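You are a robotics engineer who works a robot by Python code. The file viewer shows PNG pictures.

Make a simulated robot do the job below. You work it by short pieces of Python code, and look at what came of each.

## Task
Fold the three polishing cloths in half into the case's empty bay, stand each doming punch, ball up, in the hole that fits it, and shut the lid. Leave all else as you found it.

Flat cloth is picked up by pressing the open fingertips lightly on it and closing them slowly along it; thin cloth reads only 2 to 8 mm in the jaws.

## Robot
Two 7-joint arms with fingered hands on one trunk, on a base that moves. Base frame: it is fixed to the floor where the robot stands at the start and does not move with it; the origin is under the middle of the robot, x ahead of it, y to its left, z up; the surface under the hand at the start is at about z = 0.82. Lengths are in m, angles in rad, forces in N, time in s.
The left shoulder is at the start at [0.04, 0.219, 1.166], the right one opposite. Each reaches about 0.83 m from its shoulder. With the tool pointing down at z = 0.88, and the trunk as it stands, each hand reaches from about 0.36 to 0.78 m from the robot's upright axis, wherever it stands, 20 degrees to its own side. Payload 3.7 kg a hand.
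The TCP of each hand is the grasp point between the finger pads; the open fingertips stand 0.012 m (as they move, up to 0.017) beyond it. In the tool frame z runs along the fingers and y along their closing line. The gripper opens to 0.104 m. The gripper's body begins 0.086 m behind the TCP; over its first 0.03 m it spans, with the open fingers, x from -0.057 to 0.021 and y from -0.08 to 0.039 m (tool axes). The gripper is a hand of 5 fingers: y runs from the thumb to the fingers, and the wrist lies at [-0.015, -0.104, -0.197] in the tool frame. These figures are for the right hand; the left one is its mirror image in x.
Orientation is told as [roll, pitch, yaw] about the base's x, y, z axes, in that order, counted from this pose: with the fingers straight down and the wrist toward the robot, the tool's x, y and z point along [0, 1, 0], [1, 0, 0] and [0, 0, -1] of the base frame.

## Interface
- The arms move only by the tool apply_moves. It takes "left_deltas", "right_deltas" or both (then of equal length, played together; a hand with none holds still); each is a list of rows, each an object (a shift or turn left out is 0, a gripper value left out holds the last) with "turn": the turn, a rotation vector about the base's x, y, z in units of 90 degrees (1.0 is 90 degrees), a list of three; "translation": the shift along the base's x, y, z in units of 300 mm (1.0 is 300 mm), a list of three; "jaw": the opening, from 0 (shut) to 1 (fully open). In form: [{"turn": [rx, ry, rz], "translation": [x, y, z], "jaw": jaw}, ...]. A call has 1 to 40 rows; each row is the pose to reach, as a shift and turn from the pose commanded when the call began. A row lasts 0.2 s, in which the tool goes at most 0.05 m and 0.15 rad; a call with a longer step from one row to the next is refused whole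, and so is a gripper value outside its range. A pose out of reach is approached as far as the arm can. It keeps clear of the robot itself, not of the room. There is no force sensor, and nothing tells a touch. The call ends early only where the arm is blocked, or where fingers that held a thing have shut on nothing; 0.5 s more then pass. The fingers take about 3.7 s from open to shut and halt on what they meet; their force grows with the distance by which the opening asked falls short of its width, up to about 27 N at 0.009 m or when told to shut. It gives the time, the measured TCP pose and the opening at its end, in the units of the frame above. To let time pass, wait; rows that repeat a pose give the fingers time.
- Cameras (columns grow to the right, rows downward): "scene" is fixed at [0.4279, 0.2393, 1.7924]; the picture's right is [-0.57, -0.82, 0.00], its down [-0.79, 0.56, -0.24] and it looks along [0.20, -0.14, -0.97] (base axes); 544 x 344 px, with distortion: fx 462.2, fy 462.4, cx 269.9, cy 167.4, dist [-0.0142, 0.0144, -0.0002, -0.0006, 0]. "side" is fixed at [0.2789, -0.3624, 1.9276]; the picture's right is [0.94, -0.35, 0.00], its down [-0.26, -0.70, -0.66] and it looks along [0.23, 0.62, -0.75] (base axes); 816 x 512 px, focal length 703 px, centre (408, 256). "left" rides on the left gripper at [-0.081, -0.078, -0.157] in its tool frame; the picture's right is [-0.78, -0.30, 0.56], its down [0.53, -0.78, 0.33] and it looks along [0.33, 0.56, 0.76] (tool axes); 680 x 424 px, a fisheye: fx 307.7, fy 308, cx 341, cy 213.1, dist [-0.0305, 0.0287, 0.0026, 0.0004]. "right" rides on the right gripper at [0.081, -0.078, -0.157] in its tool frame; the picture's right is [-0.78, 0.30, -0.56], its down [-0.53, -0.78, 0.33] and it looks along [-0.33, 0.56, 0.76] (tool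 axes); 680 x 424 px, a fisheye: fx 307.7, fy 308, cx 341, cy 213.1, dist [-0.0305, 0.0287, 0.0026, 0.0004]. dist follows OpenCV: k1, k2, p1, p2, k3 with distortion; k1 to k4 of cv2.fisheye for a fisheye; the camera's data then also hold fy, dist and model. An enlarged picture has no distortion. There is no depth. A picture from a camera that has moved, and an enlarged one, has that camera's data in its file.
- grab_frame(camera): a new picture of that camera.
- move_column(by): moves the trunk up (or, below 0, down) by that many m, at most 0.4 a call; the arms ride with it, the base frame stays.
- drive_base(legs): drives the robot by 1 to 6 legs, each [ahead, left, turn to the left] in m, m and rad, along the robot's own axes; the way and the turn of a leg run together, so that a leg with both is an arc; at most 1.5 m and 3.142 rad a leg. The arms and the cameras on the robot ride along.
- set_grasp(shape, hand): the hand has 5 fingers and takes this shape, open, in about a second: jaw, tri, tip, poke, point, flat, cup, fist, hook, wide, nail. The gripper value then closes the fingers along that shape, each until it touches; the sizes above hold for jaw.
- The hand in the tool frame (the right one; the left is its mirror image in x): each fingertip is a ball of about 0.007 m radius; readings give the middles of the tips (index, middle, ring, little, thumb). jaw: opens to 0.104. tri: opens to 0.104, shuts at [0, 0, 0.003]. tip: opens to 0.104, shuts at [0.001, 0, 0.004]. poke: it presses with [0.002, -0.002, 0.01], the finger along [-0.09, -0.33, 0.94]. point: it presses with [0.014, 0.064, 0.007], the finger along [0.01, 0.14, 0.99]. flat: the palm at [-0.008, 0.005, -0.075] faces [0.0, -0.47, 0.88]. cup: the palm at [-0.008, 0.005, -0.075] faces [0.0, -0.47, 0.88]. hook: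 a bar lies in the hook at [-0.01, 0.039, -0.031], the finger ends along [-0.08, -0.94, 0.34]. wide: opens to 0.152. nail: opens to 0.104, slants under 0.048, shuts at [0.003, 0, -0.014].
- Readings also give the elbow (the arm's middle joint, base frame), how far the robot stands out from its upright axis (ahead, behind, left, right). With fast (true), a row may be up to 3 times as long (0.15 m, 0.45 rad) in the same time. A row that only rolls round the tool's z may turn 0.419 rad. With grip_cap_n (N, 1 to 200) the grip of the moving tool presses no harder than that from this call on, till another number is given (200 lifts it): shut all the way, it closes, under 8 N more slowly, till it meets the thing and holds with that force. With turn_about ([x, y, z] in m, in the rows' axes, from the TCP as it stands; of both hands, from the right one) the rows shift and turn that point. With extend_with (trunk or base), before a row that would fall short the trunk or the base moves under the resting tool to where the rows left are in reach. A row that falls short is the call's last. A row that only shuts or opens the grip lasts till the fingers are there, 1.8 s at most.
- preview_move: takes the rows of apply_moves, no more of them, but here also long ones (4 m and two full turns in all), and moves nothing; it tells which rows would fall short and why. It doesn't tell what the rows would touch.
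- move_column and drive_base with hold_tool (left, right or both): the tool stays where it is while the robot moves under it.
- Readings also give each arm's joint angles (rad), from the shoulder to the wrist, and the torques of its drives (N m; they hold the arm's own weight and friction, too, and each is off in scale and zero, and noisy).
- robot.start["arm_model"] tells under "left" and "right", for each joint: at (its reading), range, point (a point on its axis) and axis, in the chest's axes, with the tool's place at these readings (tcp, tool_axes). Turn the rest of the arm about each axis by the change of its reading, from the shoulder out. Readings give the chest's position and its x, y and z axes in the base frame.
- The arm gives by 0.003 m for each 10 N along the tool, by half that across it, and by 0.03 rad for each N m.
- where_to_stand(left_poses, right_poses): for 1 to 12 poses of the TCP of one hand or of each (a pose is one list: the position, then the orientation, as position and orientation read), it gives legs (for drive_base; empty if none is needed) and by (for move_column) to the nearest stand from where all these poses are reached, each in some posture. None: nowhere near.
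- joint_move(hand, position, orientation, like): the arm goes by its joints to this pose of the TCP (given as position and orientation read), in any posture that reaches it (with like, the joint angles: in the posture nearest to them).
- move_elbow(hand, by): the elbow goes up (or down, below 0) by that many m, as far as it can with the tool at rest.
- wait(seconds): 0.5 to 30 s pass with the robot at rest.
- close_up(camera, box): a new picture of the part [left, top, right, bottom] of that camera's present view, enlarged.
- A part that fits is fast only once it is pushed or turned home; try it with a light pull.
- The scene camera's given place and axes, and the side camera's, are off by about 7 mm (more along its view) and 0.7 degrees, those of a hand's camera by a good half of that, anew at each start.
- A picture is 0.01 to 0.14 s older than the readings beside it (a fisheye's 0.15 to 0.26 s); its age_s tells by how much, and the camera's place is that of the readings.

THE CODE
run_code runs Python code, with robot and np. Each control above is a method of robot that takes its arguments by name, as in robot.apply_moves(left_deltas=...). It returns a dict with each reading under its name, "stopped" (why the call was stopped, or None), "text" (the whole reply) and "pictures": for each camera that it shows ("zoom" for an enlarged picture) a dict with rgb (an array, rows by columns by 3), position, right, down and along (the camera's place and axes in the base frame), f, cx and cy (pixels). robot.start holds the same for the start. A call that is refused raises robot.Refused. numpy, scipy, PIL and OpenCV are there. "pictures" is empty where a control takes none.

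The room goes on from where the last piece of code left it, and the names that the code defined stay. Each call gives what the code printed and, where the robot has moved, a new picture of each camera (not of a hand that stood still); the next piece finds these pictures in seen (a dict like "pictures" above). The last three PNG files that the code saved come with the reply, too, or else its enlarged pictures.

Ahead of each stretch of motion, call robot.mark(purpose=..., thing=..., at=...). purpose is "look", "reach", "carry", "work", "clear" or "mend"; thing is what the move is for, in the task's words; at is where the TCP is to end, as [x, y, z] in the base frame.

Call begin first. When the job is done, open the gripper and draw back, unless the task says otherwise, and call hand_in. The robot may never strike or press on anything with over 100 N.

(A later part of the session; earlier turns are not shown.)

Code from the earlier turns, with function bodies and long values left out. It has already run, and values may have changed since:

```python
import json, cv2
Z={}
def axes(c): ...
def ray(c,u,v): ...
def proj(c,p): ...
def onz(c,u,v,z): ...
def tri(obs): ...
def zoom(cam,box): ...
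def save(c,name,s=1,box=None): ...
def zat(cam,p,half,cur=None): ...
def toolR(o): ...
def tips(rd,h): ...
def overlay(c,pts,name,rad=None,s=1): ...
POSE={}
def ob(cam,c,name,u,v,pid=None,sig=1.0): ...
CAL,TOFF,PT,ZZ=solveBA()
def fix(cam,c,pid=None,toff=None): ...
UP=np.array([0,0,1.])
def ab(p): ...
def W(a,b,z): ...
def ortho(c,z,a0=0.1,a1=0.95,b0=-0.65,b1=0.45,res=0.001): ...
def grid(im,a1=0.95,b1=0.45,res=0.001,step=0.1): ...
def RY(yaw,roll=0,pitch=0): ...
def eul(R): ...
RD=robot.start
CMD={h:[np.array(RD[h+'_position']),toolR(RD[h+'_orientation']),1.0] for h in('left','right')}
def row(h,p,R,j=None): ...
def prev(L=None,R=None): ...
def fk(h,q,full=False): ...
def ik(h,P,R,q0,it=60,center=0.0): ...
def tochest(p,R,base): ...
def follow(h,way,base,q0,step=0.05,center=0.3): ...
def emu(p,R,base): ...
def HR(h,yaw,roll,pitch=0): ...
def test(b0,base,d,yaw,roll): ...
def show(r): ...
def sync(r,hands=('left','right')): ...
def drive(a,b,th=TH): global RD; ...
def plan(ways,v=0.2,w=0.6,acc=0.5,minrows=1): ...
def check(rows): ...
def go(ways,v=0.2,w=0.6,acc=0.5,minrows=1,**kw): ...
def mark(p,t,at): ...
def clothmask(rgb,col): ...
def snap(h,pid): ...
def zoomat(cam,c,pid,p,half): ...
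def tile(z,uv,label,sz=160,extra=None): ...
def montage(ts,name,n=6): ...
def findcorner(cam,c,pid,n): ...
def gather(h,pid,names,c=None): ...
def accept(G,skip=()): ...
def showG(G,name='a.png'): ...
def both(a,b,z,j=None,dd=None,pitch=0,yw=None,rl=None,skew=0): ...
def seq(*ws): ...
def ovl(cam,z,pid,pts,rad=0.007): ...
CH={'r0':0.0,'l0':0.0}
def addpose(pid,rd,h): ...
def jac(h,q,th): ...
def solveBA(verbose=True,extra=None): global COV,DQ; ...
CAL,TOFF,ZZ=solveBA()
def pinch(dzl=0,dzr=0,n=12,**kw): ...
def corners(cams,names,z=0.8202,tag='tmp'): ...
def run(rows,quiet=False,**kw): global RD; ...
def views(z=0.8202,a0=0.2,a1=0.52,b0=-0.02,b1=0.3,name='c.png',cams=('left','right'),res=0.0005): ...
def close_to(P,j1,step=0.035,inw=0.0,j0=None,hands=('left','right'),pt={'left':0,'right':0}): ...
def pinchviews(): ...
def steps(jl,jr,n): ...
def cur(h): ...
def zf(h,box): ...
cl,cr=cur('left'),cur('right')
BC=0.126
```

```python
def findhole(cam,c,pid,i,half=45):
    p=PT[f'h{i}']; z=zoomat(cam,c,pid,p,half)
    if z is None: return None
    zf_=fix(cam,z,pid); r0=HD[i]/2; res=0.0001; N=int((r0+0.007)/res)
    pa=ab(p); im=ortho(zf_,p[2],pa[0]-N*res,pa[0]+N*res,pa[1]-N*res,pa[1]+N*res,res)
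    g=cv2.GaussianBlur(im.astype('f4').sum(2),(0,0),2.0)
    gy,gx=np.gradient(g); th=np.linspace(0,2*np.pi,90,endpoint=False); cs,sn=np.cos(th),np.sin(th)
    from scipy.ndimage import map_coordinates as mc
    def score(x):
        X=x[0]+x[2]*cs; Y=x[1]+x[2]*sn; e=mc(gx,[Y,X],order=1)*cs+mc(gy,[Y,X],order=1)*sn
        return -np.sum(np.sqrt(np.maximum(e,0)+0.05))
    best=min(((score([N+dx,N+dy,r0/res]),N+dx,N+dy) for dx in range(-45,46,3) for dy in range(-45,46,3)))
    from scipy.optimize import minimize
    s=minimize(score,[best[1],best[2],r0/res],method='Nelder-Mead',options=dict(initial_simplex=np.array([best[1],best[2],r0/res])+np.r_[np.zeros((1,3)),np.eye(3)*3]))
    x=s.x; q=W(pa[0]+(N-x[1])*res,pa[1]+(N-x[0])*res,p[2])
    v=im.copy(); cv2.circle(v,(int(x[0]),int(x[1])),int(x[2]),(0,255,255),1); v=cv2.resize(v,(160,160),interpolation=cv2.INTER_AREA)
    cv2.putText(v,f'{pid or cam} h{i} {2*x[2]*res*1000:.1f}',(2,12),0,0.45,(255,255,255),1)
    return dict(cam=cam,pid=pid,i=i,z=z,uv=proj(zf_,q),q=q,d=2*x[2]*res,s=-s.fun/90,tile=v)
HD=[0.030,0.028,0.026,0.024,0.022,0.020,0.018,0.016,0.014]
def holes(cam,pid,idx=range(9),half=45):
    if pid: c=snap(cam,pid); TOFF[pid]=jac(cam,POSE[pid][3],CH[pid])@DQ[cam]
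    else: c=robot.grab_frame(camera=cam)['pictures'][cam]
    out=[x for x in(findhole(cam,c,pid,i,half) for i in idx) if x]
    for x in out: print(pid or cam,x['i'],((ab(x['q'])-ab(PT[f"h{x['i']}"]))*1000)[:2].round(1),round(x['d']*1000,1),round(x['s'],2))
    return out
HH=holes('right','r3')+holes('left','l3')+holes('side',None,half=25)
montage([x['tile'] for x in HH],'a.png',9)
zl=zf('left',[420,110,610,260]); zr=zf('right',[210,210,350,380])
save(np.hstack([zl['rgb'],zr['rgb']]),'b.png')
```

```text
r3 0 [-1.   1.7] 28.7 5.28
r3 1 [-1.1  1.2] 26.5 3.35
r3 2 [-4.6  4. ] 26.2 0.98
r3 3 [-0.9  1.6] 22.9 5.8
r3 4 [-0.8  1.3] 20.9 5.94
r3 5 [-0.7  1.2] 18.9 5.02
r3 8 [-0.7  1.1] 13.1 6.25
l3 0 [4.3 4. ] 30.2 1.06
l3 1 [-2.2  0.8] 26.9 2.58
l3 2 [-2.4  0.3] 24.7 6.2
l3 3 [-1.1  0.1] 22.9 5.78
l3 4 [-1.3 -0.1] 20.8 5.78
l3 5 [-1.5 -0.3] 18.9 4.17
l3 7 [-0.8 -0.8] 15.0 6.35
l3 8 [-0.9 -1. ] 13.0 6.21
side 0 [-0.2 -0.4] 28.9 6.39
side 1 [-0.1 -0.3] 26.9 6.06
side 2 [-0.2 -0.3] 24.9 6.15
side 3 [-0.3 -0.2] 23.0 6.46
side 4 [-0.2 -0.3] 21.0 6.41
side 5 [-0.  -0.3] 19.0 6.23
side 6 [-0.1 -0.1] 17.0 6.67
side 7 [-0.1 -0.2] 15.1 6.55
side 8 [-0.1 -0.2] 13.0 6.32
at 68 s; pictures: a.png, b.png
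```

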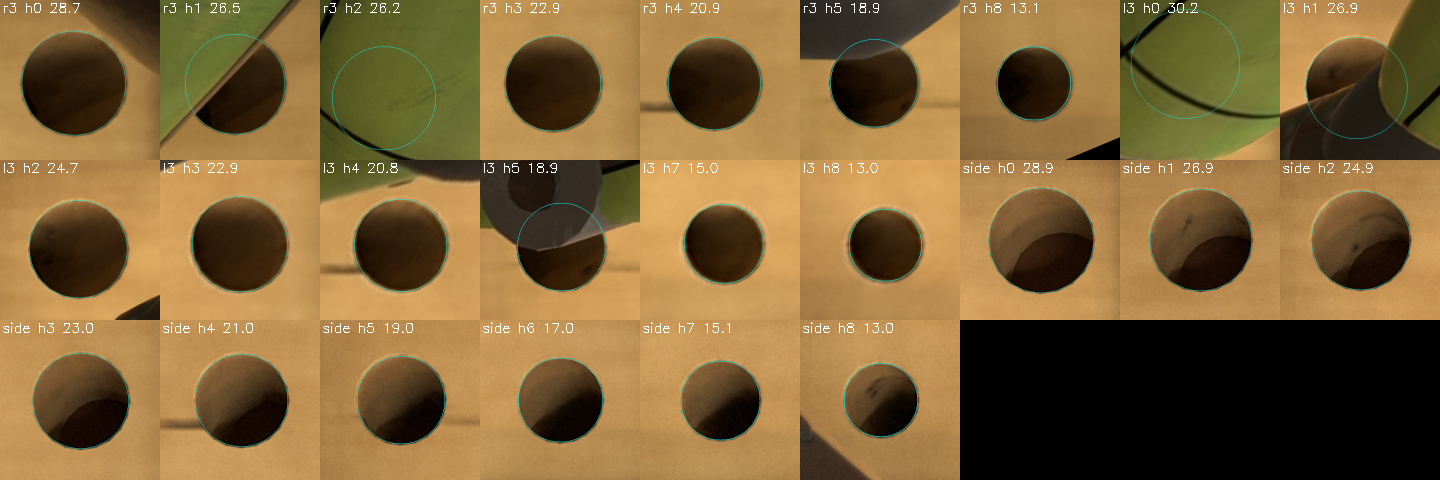

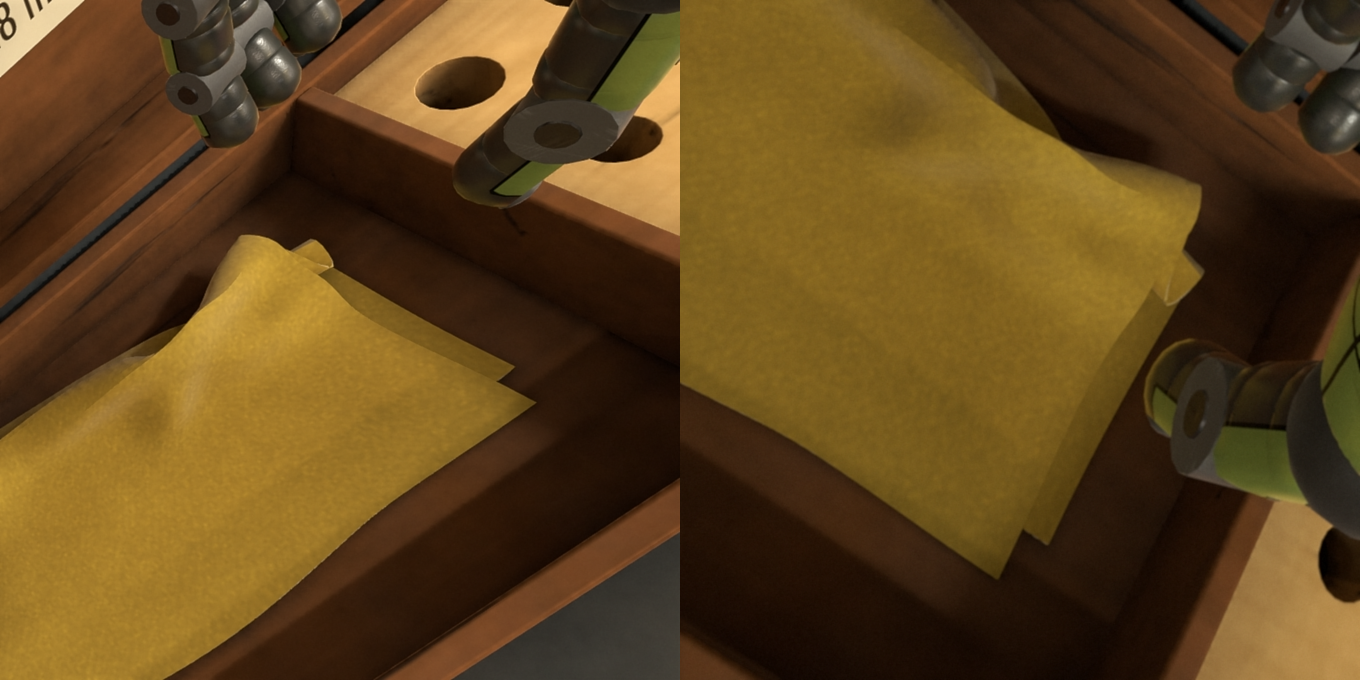

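```python
HD=[0.029-0.002*i for i in range(9)]
def acceptH(HH,smin=5.2):
    for x in HH:
        if x['s']>smin: ob(x['cam'],x['z'],f"h{x['i']}",*x['uv'],x['pid'],sig=0.8)
acceptH(HH)
YW,RL=11,4.5
mark('reach','pink polishing cloth',W(0.367,-0.128,0.85))
go(seq(both(0.52,0.03,0.955,0.55,dd=0.087),both(0.39,-0.105,0.905,0.68,dd=0.088),both(0.367,-0.128,0.85,0.7,dd=0.088,skew=0.0035)),v=0.2)
G=gather('right','r4',['p_fl','p_nl','y_x'][:2])+gather('left','l4',['p_fr','p_nr','g_nl','g_fl'])
showG(G); views(0.8202,0.2,0.52,-0.29,0.03)
```

```text
t=71.8 stop=None base=[-0.0484, 0.0366, 0.308] chest=[-0.0469, 0.0341, 1.1663]
 left: ab=[ 0.3711 -0.0399  0.8488] d=[ 0.5527  0.0589 -1.2   ] dR=[0.19 0.14 0.19] open=0.072 q=[0.853, 0.133, -1.286, 1.883, 0.3, -1.642, 1.243] tq=[13.04, -3.88, 6.42, 2.01, -0.69, 0.36, -0.02]
 right: ab=[ 0.3636 -0.2158  0.8493] d=[ 0.1407  0.2066 -0.7   ] dR=[0.07 0.04 0.19] open=0.0736 q=[1.265, 1.361, -1.709, 2.238, -2.428, 0.794, -2.1] tq=[9.7, 4.68, 5.6, 2.3, -0.58, -0.51, 0.0]
at 72 s; pictures: scene, right, left, side, a.png, c.png
```

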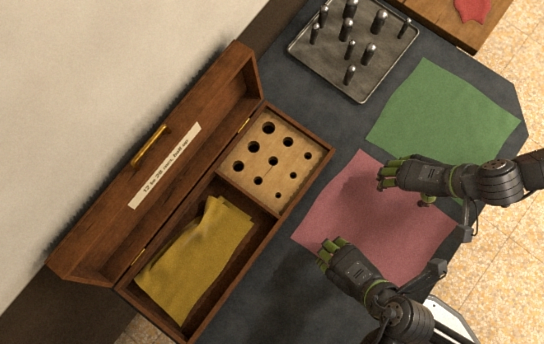

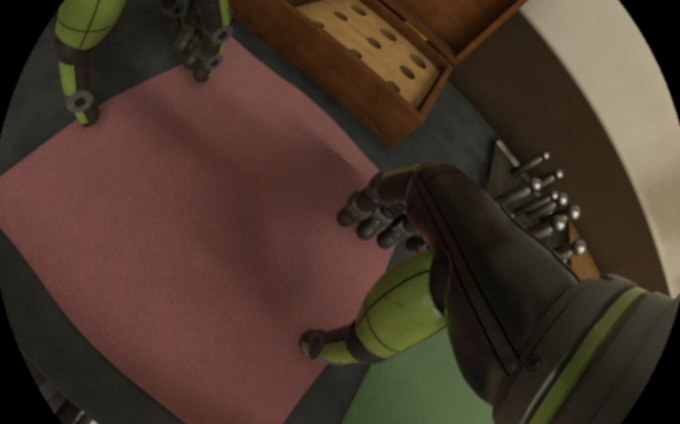

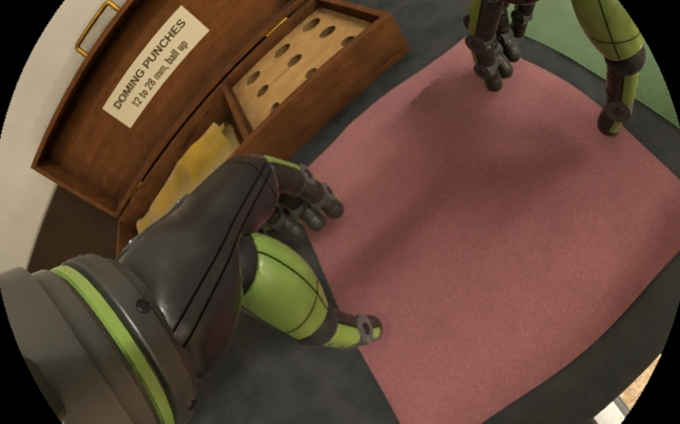

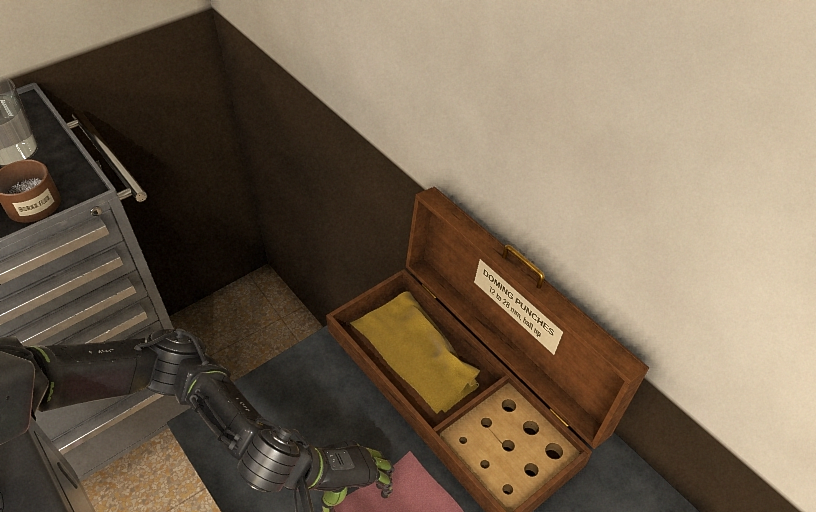

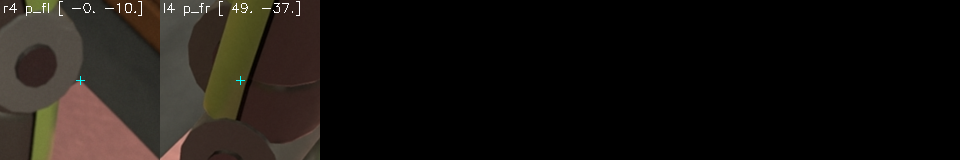

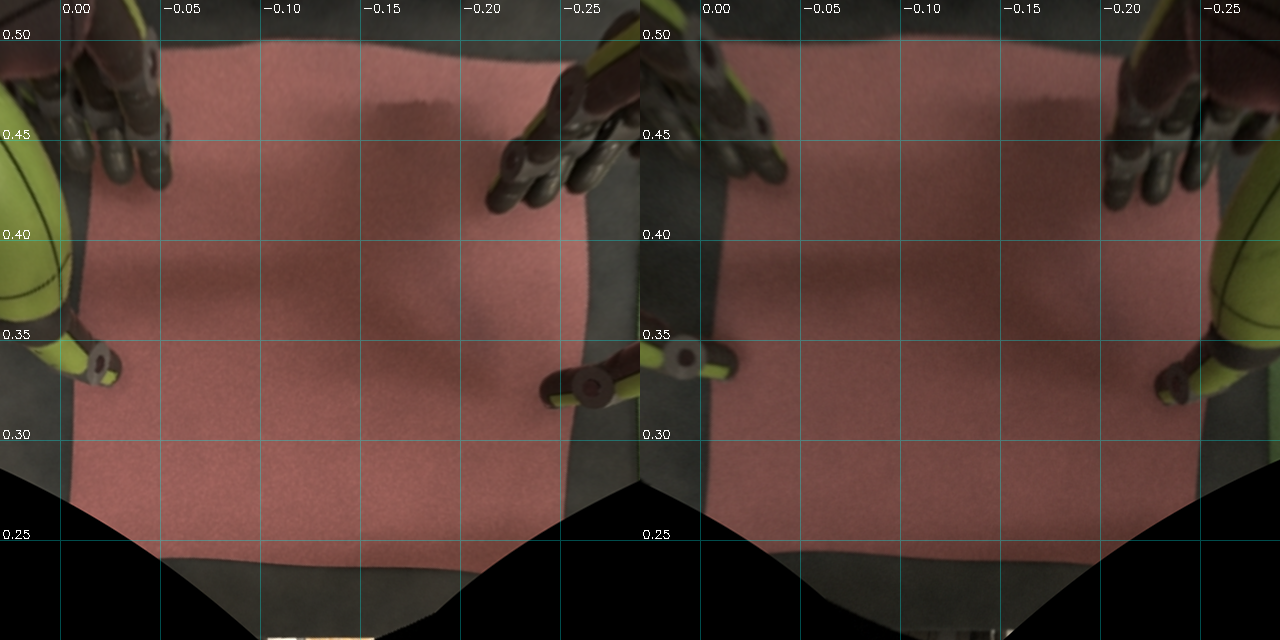

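```python
HH=holes('left','l4')+holes('right','r4')+holes('scene',None,half=18)
montage([x['tile'] for x in HH],'a.png',9)
Z['tray_r4']=zoom('right',[480,130,600,280]); 
save(Z['tray_r4'],'b.png',1.5)
Z['a']=zoom('right',[50,20,250,150]); Z['b']=zoom('left',[450,20,650,150])
TOFF['r4']=jac('right',POSE['r4'][3],0.308)@DQ['right']; TOFF['l4']=jac('left',POSE['l4'][3],0.308)@DQ['left']
print(TOFF['l4'],TOFF['r4'])
save(np.hstack([ovl('right',Z['a'],'r4',tips(RD,'left')+TOFF['l4'][:3]),ovl('left',Z['b'],'l4',tips(RD,'right')+TOFF['r4'][:3])]),'c.png')
import os; os.remove('t.png')
```

```text
l4 0 [-5.  -0.6] 28.2 4.14
l4 1 [-5.9 -1.1] 26.2 4.36
l4 2 [-6.8 -1.9] 24.2 4.23
l4 3 [-3.4 -0.9] 22.6 5.33
l4 4 [-4.5 -1.5] 20.5 4.87
l4 5 [-5.1 -2.1] 18.5 4.71
l4 6 [-2.3 -1.4] 17.0 3.42
l4 7 [-3.2 -1.7] 14.9 3.6
l4 8 [-4.2 -2.2] 12.8 3.58
r4 0 [ 0.3 -0.8] 28.5 3.9
r4 1 [ 0.1 -1. ] 26.5 3.69
r4 2 [-0.4 -1.3] 24.5 3.58
r4 3 [ 0.5 -0.7] 22.7 4.41
r4 4 [ 0.3 -1.1] 20.7 4.04
r4 5 [-0.  -1.4] 18.6 4.07
r4 6 [ 0.7 -0.6] 17.0 2.85
r4 7 [ 0.5 -0.9] 14.9 3.0
r4 8 [ 0.2 -1.4] 12.8 3.04
scene 0 [ 0.2 -0.2] 28.9 6.92
scene 1 [ 0.3 -0.2] 26.9 6.9
scene 2 [ 0.1 -0.2] 24.9 6.9
scene 3 [ 0.1 -0.2] 23.0 7.23
scene 4 [ 0.1 -0.3] 21.0 7.08
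scene 5 [ 0.3 -0.4] 19.0 7.1
scene 6 [ 0.3 -0.2] 17.0 7.49
scene 7 [ 0.2 -0.3] 15.0 7.44
scene 8 [ 0.2 -0.4] 13.0 7.57
[-0.0003  0.0001  0.0017  0.004  -0.007  -0.0054] [ 0.0004 -0.0018 -0.0004 -0.0036 -0.0012 -0.003 ]
at 72 s; pictures: a.png, b.png, c.png
```

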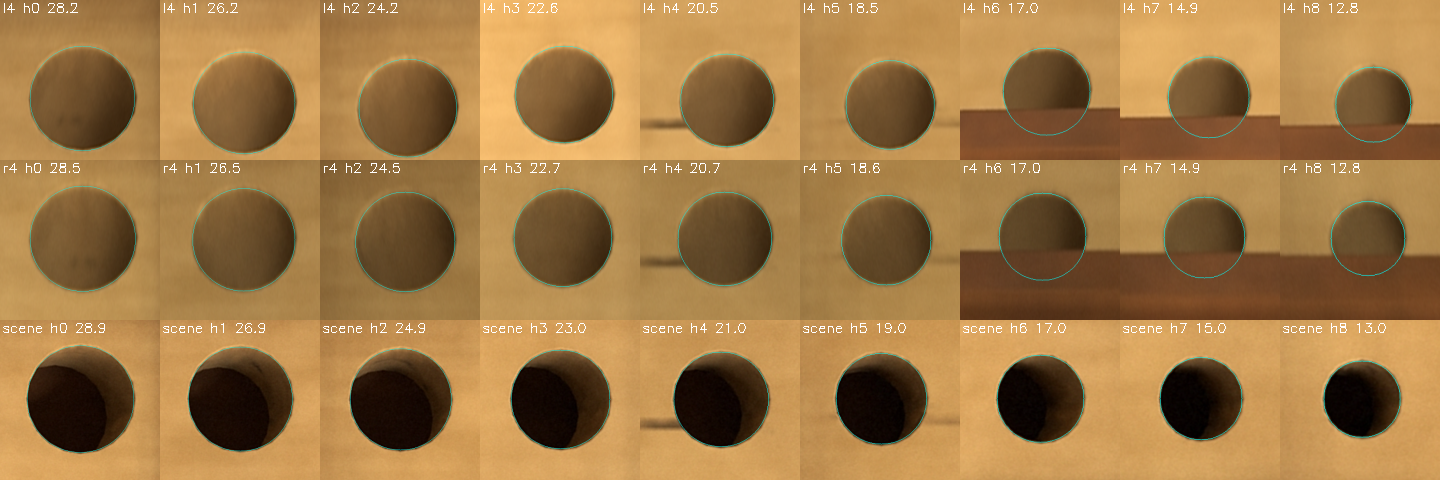

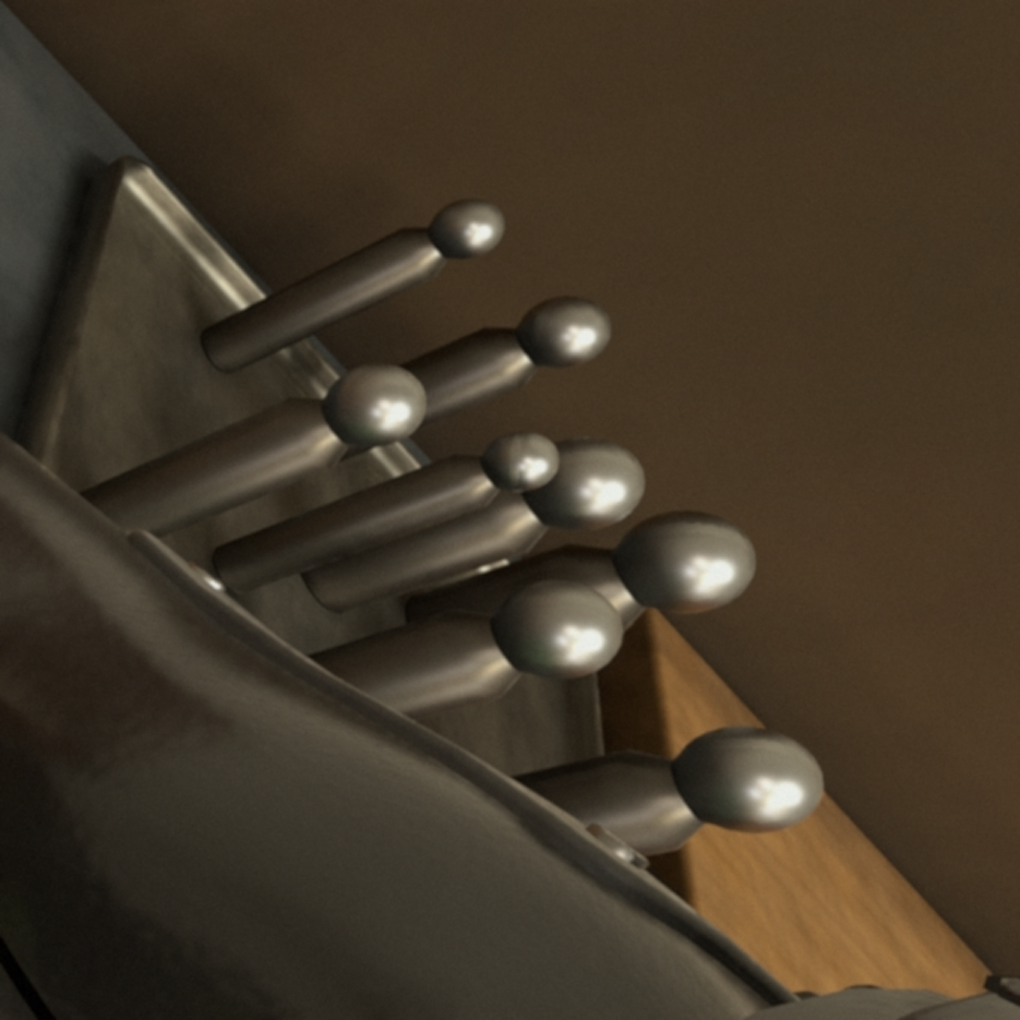

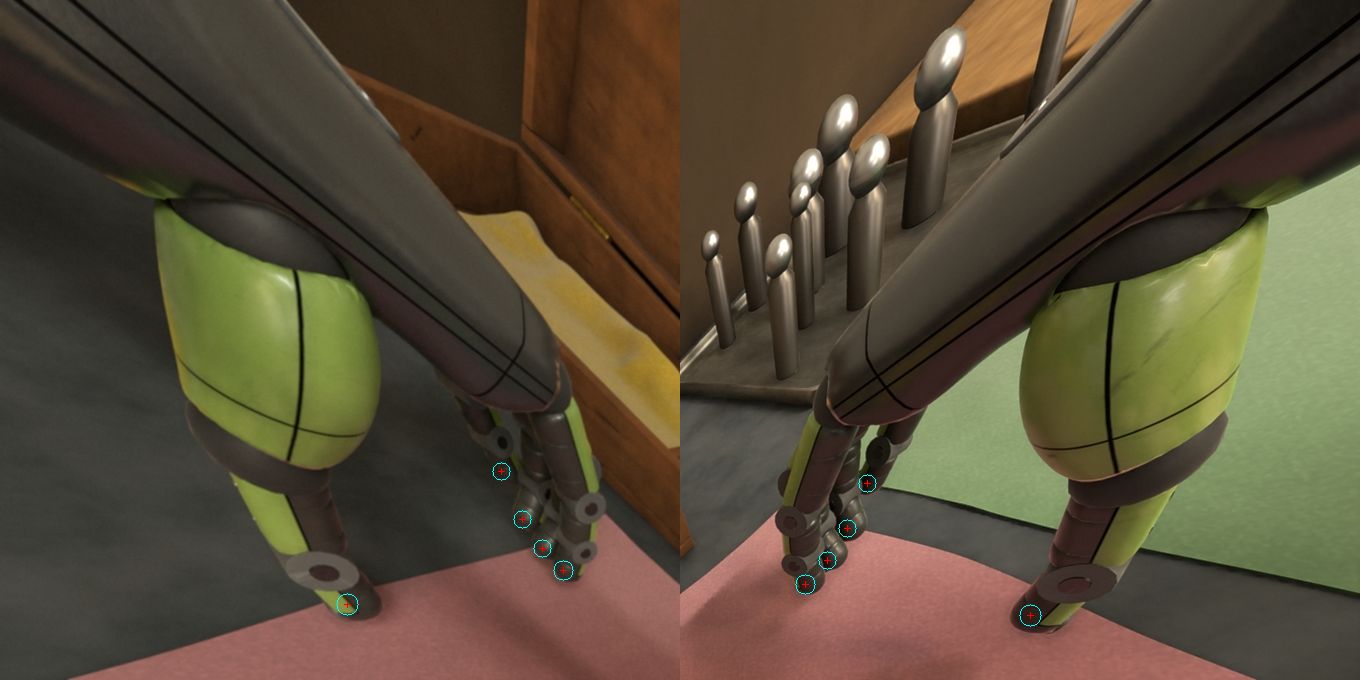

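```python
for x in HH:
    if x['i']<6 or x['cam']=='scene': ob(x['cam'],x['z'],f"h{x['i']}",*x['uv'],x['pid'],sig=0.8 if x['cam']=='scene' else 1.5)
for f,uv in {0:(573,568),4:(363,603),3:(510,467)}.items(): ob('right',Z['a'],f'tip:l4:{f}',*uv,'r4',3)
for f,uv in {0:(129,579),4:(350,613),3:(193,479),2:(172,524)}.items(): ob('left',Z['b'],f'tip:r4:{f}',*uv,'l4',3)
ob('right',Z['a'],'p_fl',603,511,'r4',2)
def extra(x,X,T): return np.array([((0.8287+T['l2'][2])-(0.8324+T['r2'][2]))/0.0006])
CAL,TOFF,ZZ=solveBA(extra=extra)
```

```text
cost 67.6 n 217 table,plate [0.8207 0.8536] [0.0016 0.0017]
scene [ 0.004  -0.0008  0.0012 -0.0103  0.0031 -0.0083]
side [ 0.0026  0.0053 -0.0063  0.001  -0.0033  0.0008]
left [ 0.0019 -0.0036 -0.002   0.0044  0.0058  0.0084]
right [ 0.0003  0.0035  0.     -0.0016 -0.0005 -0.0026]
dq [[ 0.0083  0.0049 -0.006   0.0091 -0.0015 -0.004  -0.0014]
 [ 0.0014  0.0036 -0.0038  0.001  -0.0033  0.0003  0.0006]]
l0 [-3.3608  0.5521 -0.6537] [ 0.0075  0.0034 -0.0029] res [-0.6507 -0.1912 -0.1445]
l1 [-2.8226 -0.3199 -0.4768] [ 0.0065  0.0052 -0.0033] res [-0.0906 -0.0474  0.0359]
l2 [-0.5671 -0.6083  2.6958] [ 0.0094 -0.0041 -0.008 ] res [ 0.4229 -0.4689  0.1641]
l3 [0.4601 1.4094 5.0596] [ 0.0131 -0.006  -0.005 ] res [0.021  0.3064 0.0432]
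l4 [0.7422 2.1026 2.4238] [ 0.0098 -0.0088 -0.0053] res [0.0653 0.3053 0.0339]
r0 [ 0.652  -2.3913 -0.4556] [-0.0025 -0.0034 -0.0051] res [ 0.0164 -0.2018 -0.1842]
r1 [ 1.4629 -1.9092 -0.3439] [-0.0013 -0.004  -0.0042] res [ 0.1366  0.0134 -0.0732]
r2 [ 0.8514 -1.9431 -0.6353] [-0.0021 -0.0037 -0.0024] res [-0.0327  0.0925 -0.0135]
r3 [ 1.3787 -3.2647 -0.2465] [-0.0049 -0.0045 -0.0029] res [ 0.3672 -0.0087  0.0972]
r4 [-1.0572 -1.4453 -0.4031] [-0.0031 -0.0008 -0.0017] res [-0.4038  0.1178  0.1312]
at 72 s; pictures: none, as the robot has not moved
```

```python
mark('reach','pink polishing cloth',W(0.367,-0.128,0.829))
P1={'left':W(0.370,-0.042,0.8274),'right':W(0.3645,-0.2145,0.8308)}
def RP(h,j,dp={'left':0.3,'right':-0.2}):
    t=1-j/0.7
    return HR('left',YW,5,0.7+1.0*t+dp['left']) if h=='left' else HR('right',YW,4,0.2+0.3*t+dp['right'])
go({h:[(P1[h],RP(h,0.7),0.7)] for h in P1},v=0.04)
mark('work','pink polishing cloth',W(0.367,-0.128,0.829))
def stepclose(j1,hands=('left','right'),st=0.036):
    j0=max(CMD[h][2] for h in hands); n=max(1,int(round((j0-j1)/st)))
    js=[j0+(j1-j0)*(i+1)/n for i in range(n)]
    return run({h:[(P1[h],RP(h,j),max(0,j)) for j in js] for h in hands})
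stepclose(0.38)
print(RD['left_fingertips'],RD['right_fingertips'])
pinchviews(); views(0.8202,0.2,0.52,-0.29,0.03)
```

```text
t=73.5 stop=None base=[-0.0484, 0.0366, 0.308] chest=[-0.048, 0.0341, 1.1664]
 left: ab=[ 0.3713 -0.0419  0.829 ] d=[1.2642 0.1005 1.6   ] dR=[ 0.2  -0.58  0.3 ] open=0.072 q=[0.82, 0.136, -1.302, 1.847, 0.272, -1.587, 1.246] tq=[9.7, -4.06, 4.2, 1.71, -0.15, 0.46, 0.05]
 right: ab=[ 0.3656 -0.2144  0.8314] d=[1.1497 0.0571 0.6   ] dR=[ 0.41 -0.36  0.19] open=0.074 q=[1.215, 1.333, -1.719, 2.208, -2.517, 0.768, -2.044] tq=[6.97, 4.44, 4.29, 2.17, -0.24, -0.38, 0.04]
STOPPED stopped in row 9 (left hand): the held thing left the tool; the commanded pose is now the measured one
t=78.2 stop=stopped in row 9 (left hand): the held thing left the tool; the commanded pose is now the measured one base=[-0.0484, 0.0366, 0.308] chest=[-0.0474, 0.034, 1.1663]
 left: ab=[ 0.3715 -0.0426  0.83  ] d=[ 1.4616 -0.593   2.6   ] dR=[-0.04 -0.55 -0.09] open=0.0396 q=[0.822, 0.136, -1.295, 1.847, 0.286, -1.587, 1.237] tq=[11.5, -2.63, 6.06, 2.01, -0.57, 0.23, 0.01]
 right: ab=[ 0.3664 -0.2137  0.8321] d=[1.9009 0.7612 1.3   ] dR=[ 0.61 -0.6   0.42] open=0.0372 q=[1.215, 1.333, -1.717, 2.21, -2.517, 0.768, -2.047] tq=[9.12, 5.89, 4.8, 2.49, -0.39, -0.32, -0.05]
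[[-0.006, 0.0281, 0.0039], [0.0111, 0.026, 0.0038], [0.0278, 0.0278, 0.0006], [0.0432, 0.0288, -0.0115], [0.0001, -0.0273, 0.0033]] [[0.0058, 0.0258, 0.0048], [-0.0123, 0.0278, 0.0033], [-0.027, 0.028, 0.0], [-0.042, 0.0285, -0.012], [0.0002, -0.0264, 0.0033]]
at 78 s; pictures: scene, right, left, side, a.png, b.png, c.png
```

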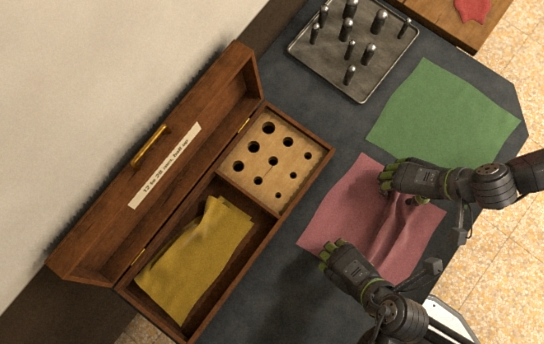

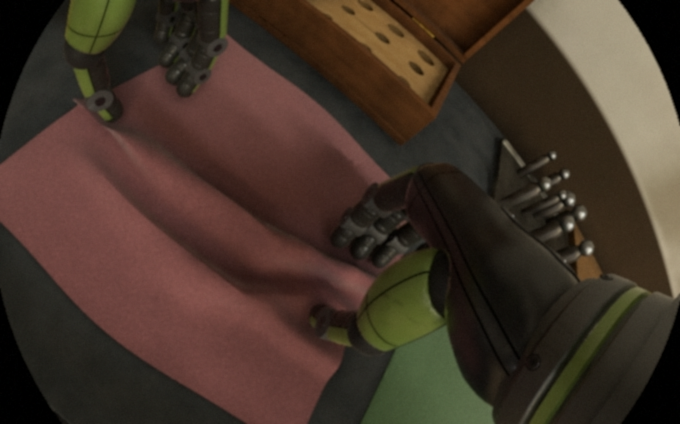

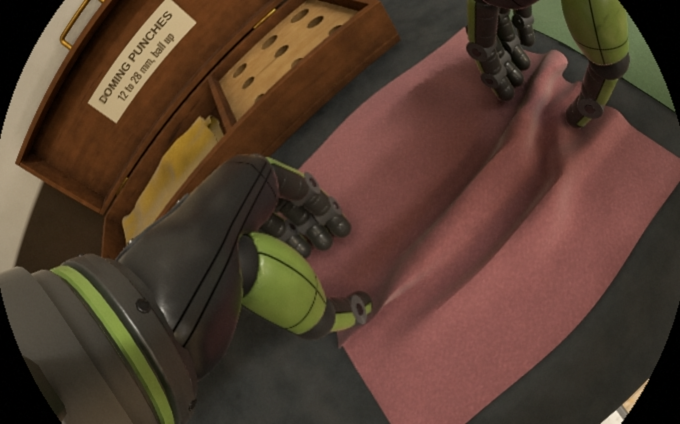

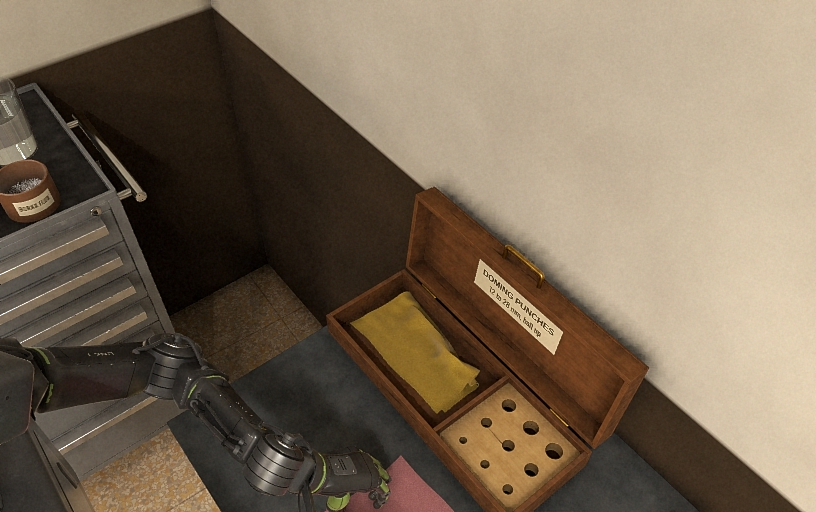

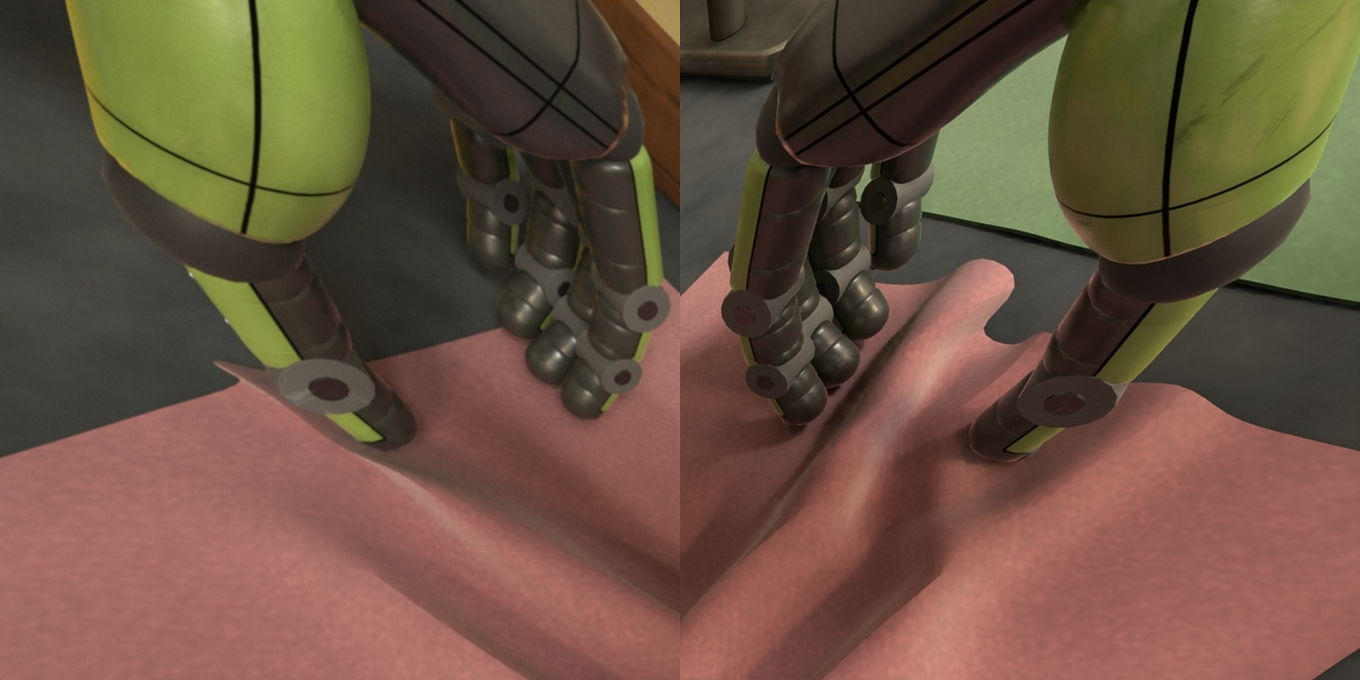

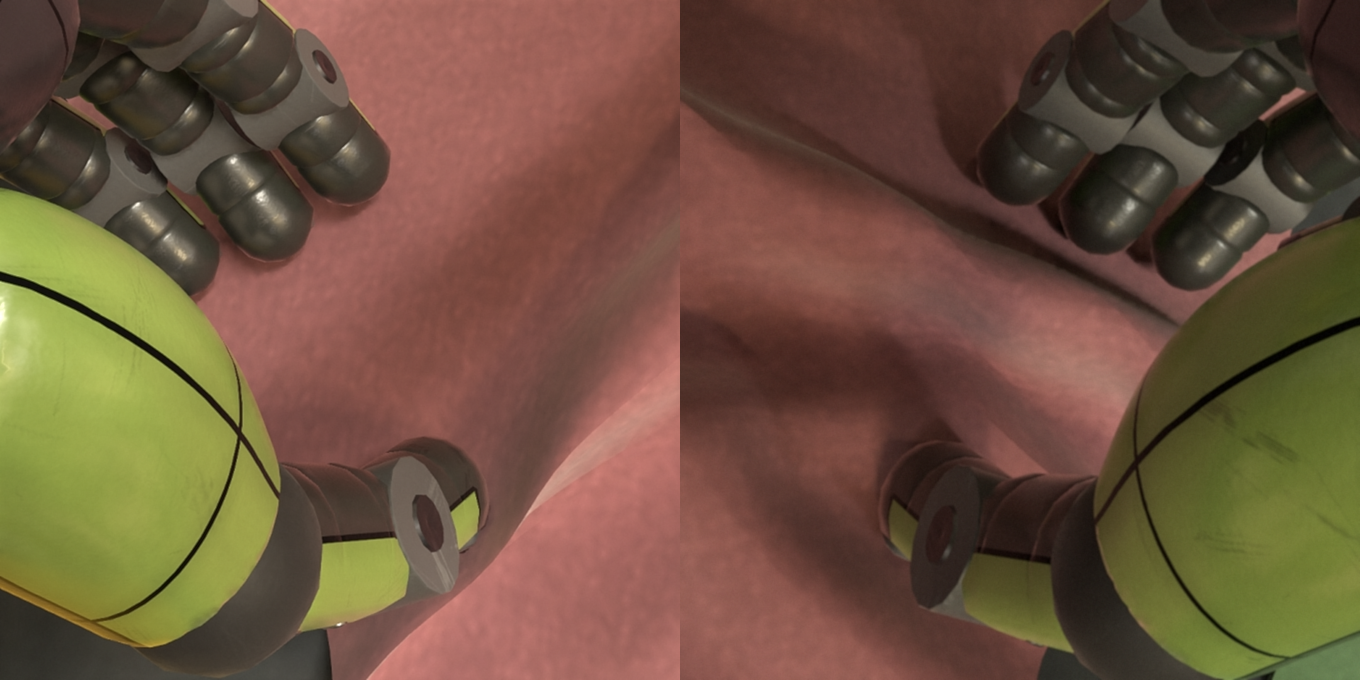

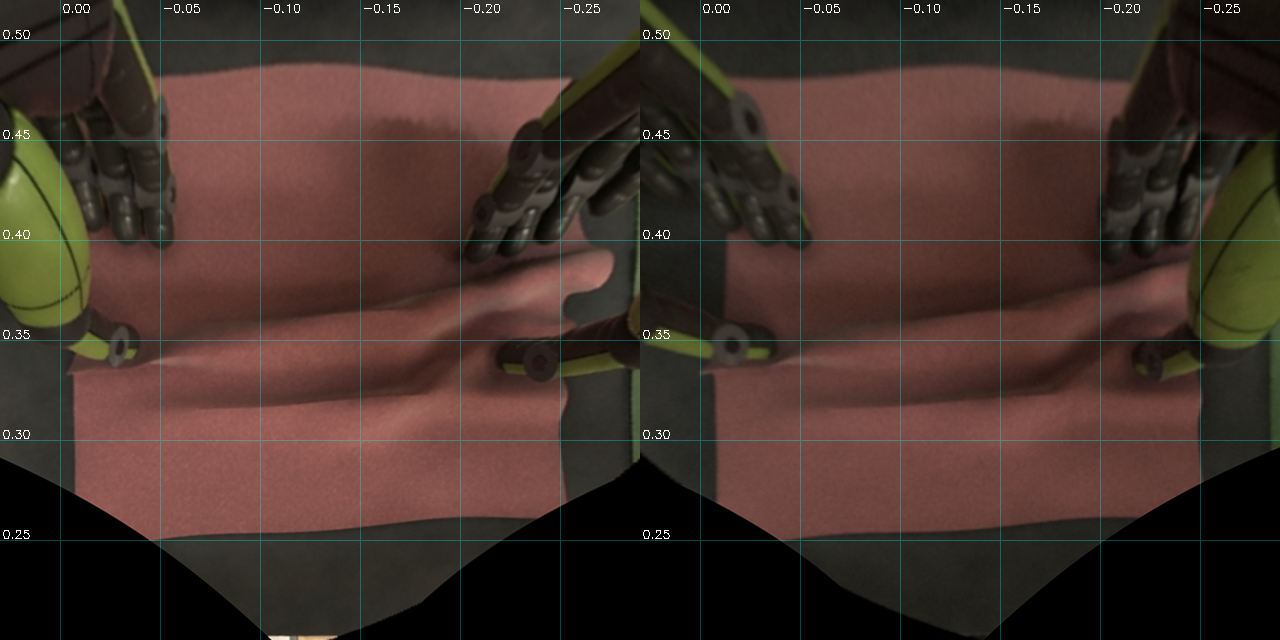

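```python
mark('mend','pink polishing cloth',W(0.362,-0.042,0.852))
CMD['left'][2]=CMD['right'][2]=0.38
rows=plan({'left':[(CMD['left'][0]+UP*0.02,None,0.4),(W(0.362,-0.042,0.855),RP('left',0.55),0.55)]},v=0.04,minrows=10)
n=len(rows['left']); js=[max(0,0.38-0.038*(i+1)) for i in range(n)]
rows['right']=[(P1['right'],RP('right',j),j) for j in js]
run(rows)
print(RD['left_fingertips'],RD['right_fingertips'])
pinchviews(); views(0.8202,0.2,0.52,-0.29,0.03)
```

```text
t=81.1 stop=None base=[-0.0484, 0.0366, 0.308] chest=[-0.0472, 0.0343, 1.1664]
 left: ab=[ 0.3625 -0.0417  0.8543] d=[ 0.502   0.2881 -0.7   ] dR=[-0.07 -0.25 -0.09] open=0.0556 q=[0.841, 0.126, -1.267, 1.908, 0.312, -1.669, 1.237] tq=[12.6, -3.98, 6.14, 1.94, -0.72, 0.46, -0.01]
 right: ab=[ 0.3651 -0.2138  0.832 ] d=[0.6055 0.6519 1.2   ] dR=[-0.03 -0.16  0.02] open=0.008 q=[1.22, 1.328, -1.717, 2.211, -2.503, 0.791, -2.049] tq=[8.05, 6.55, 4.17, 1.92, -0.13, -0.15, -0.08]
[[-0.0053, 0.0342, 0.0036], [0.0118, 0.0344, 0.0043], [0.0281, 0.035, -0.0007], [0.0417, 0.0383, -0.012], [0.001, -0.0365, 0.0026]] [[0.0042, 0.0131, 0.0037], [-0.0117, 0.0107, 0.0031], [-0.0285, 0.0072, 0.0011], [-0.0427, 0.0073, -0.0114], [0.0023, -0.0022, -0.0011]]
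at 81 s; pictures: scene, right, left, side, a.png, b.png, c.png
```

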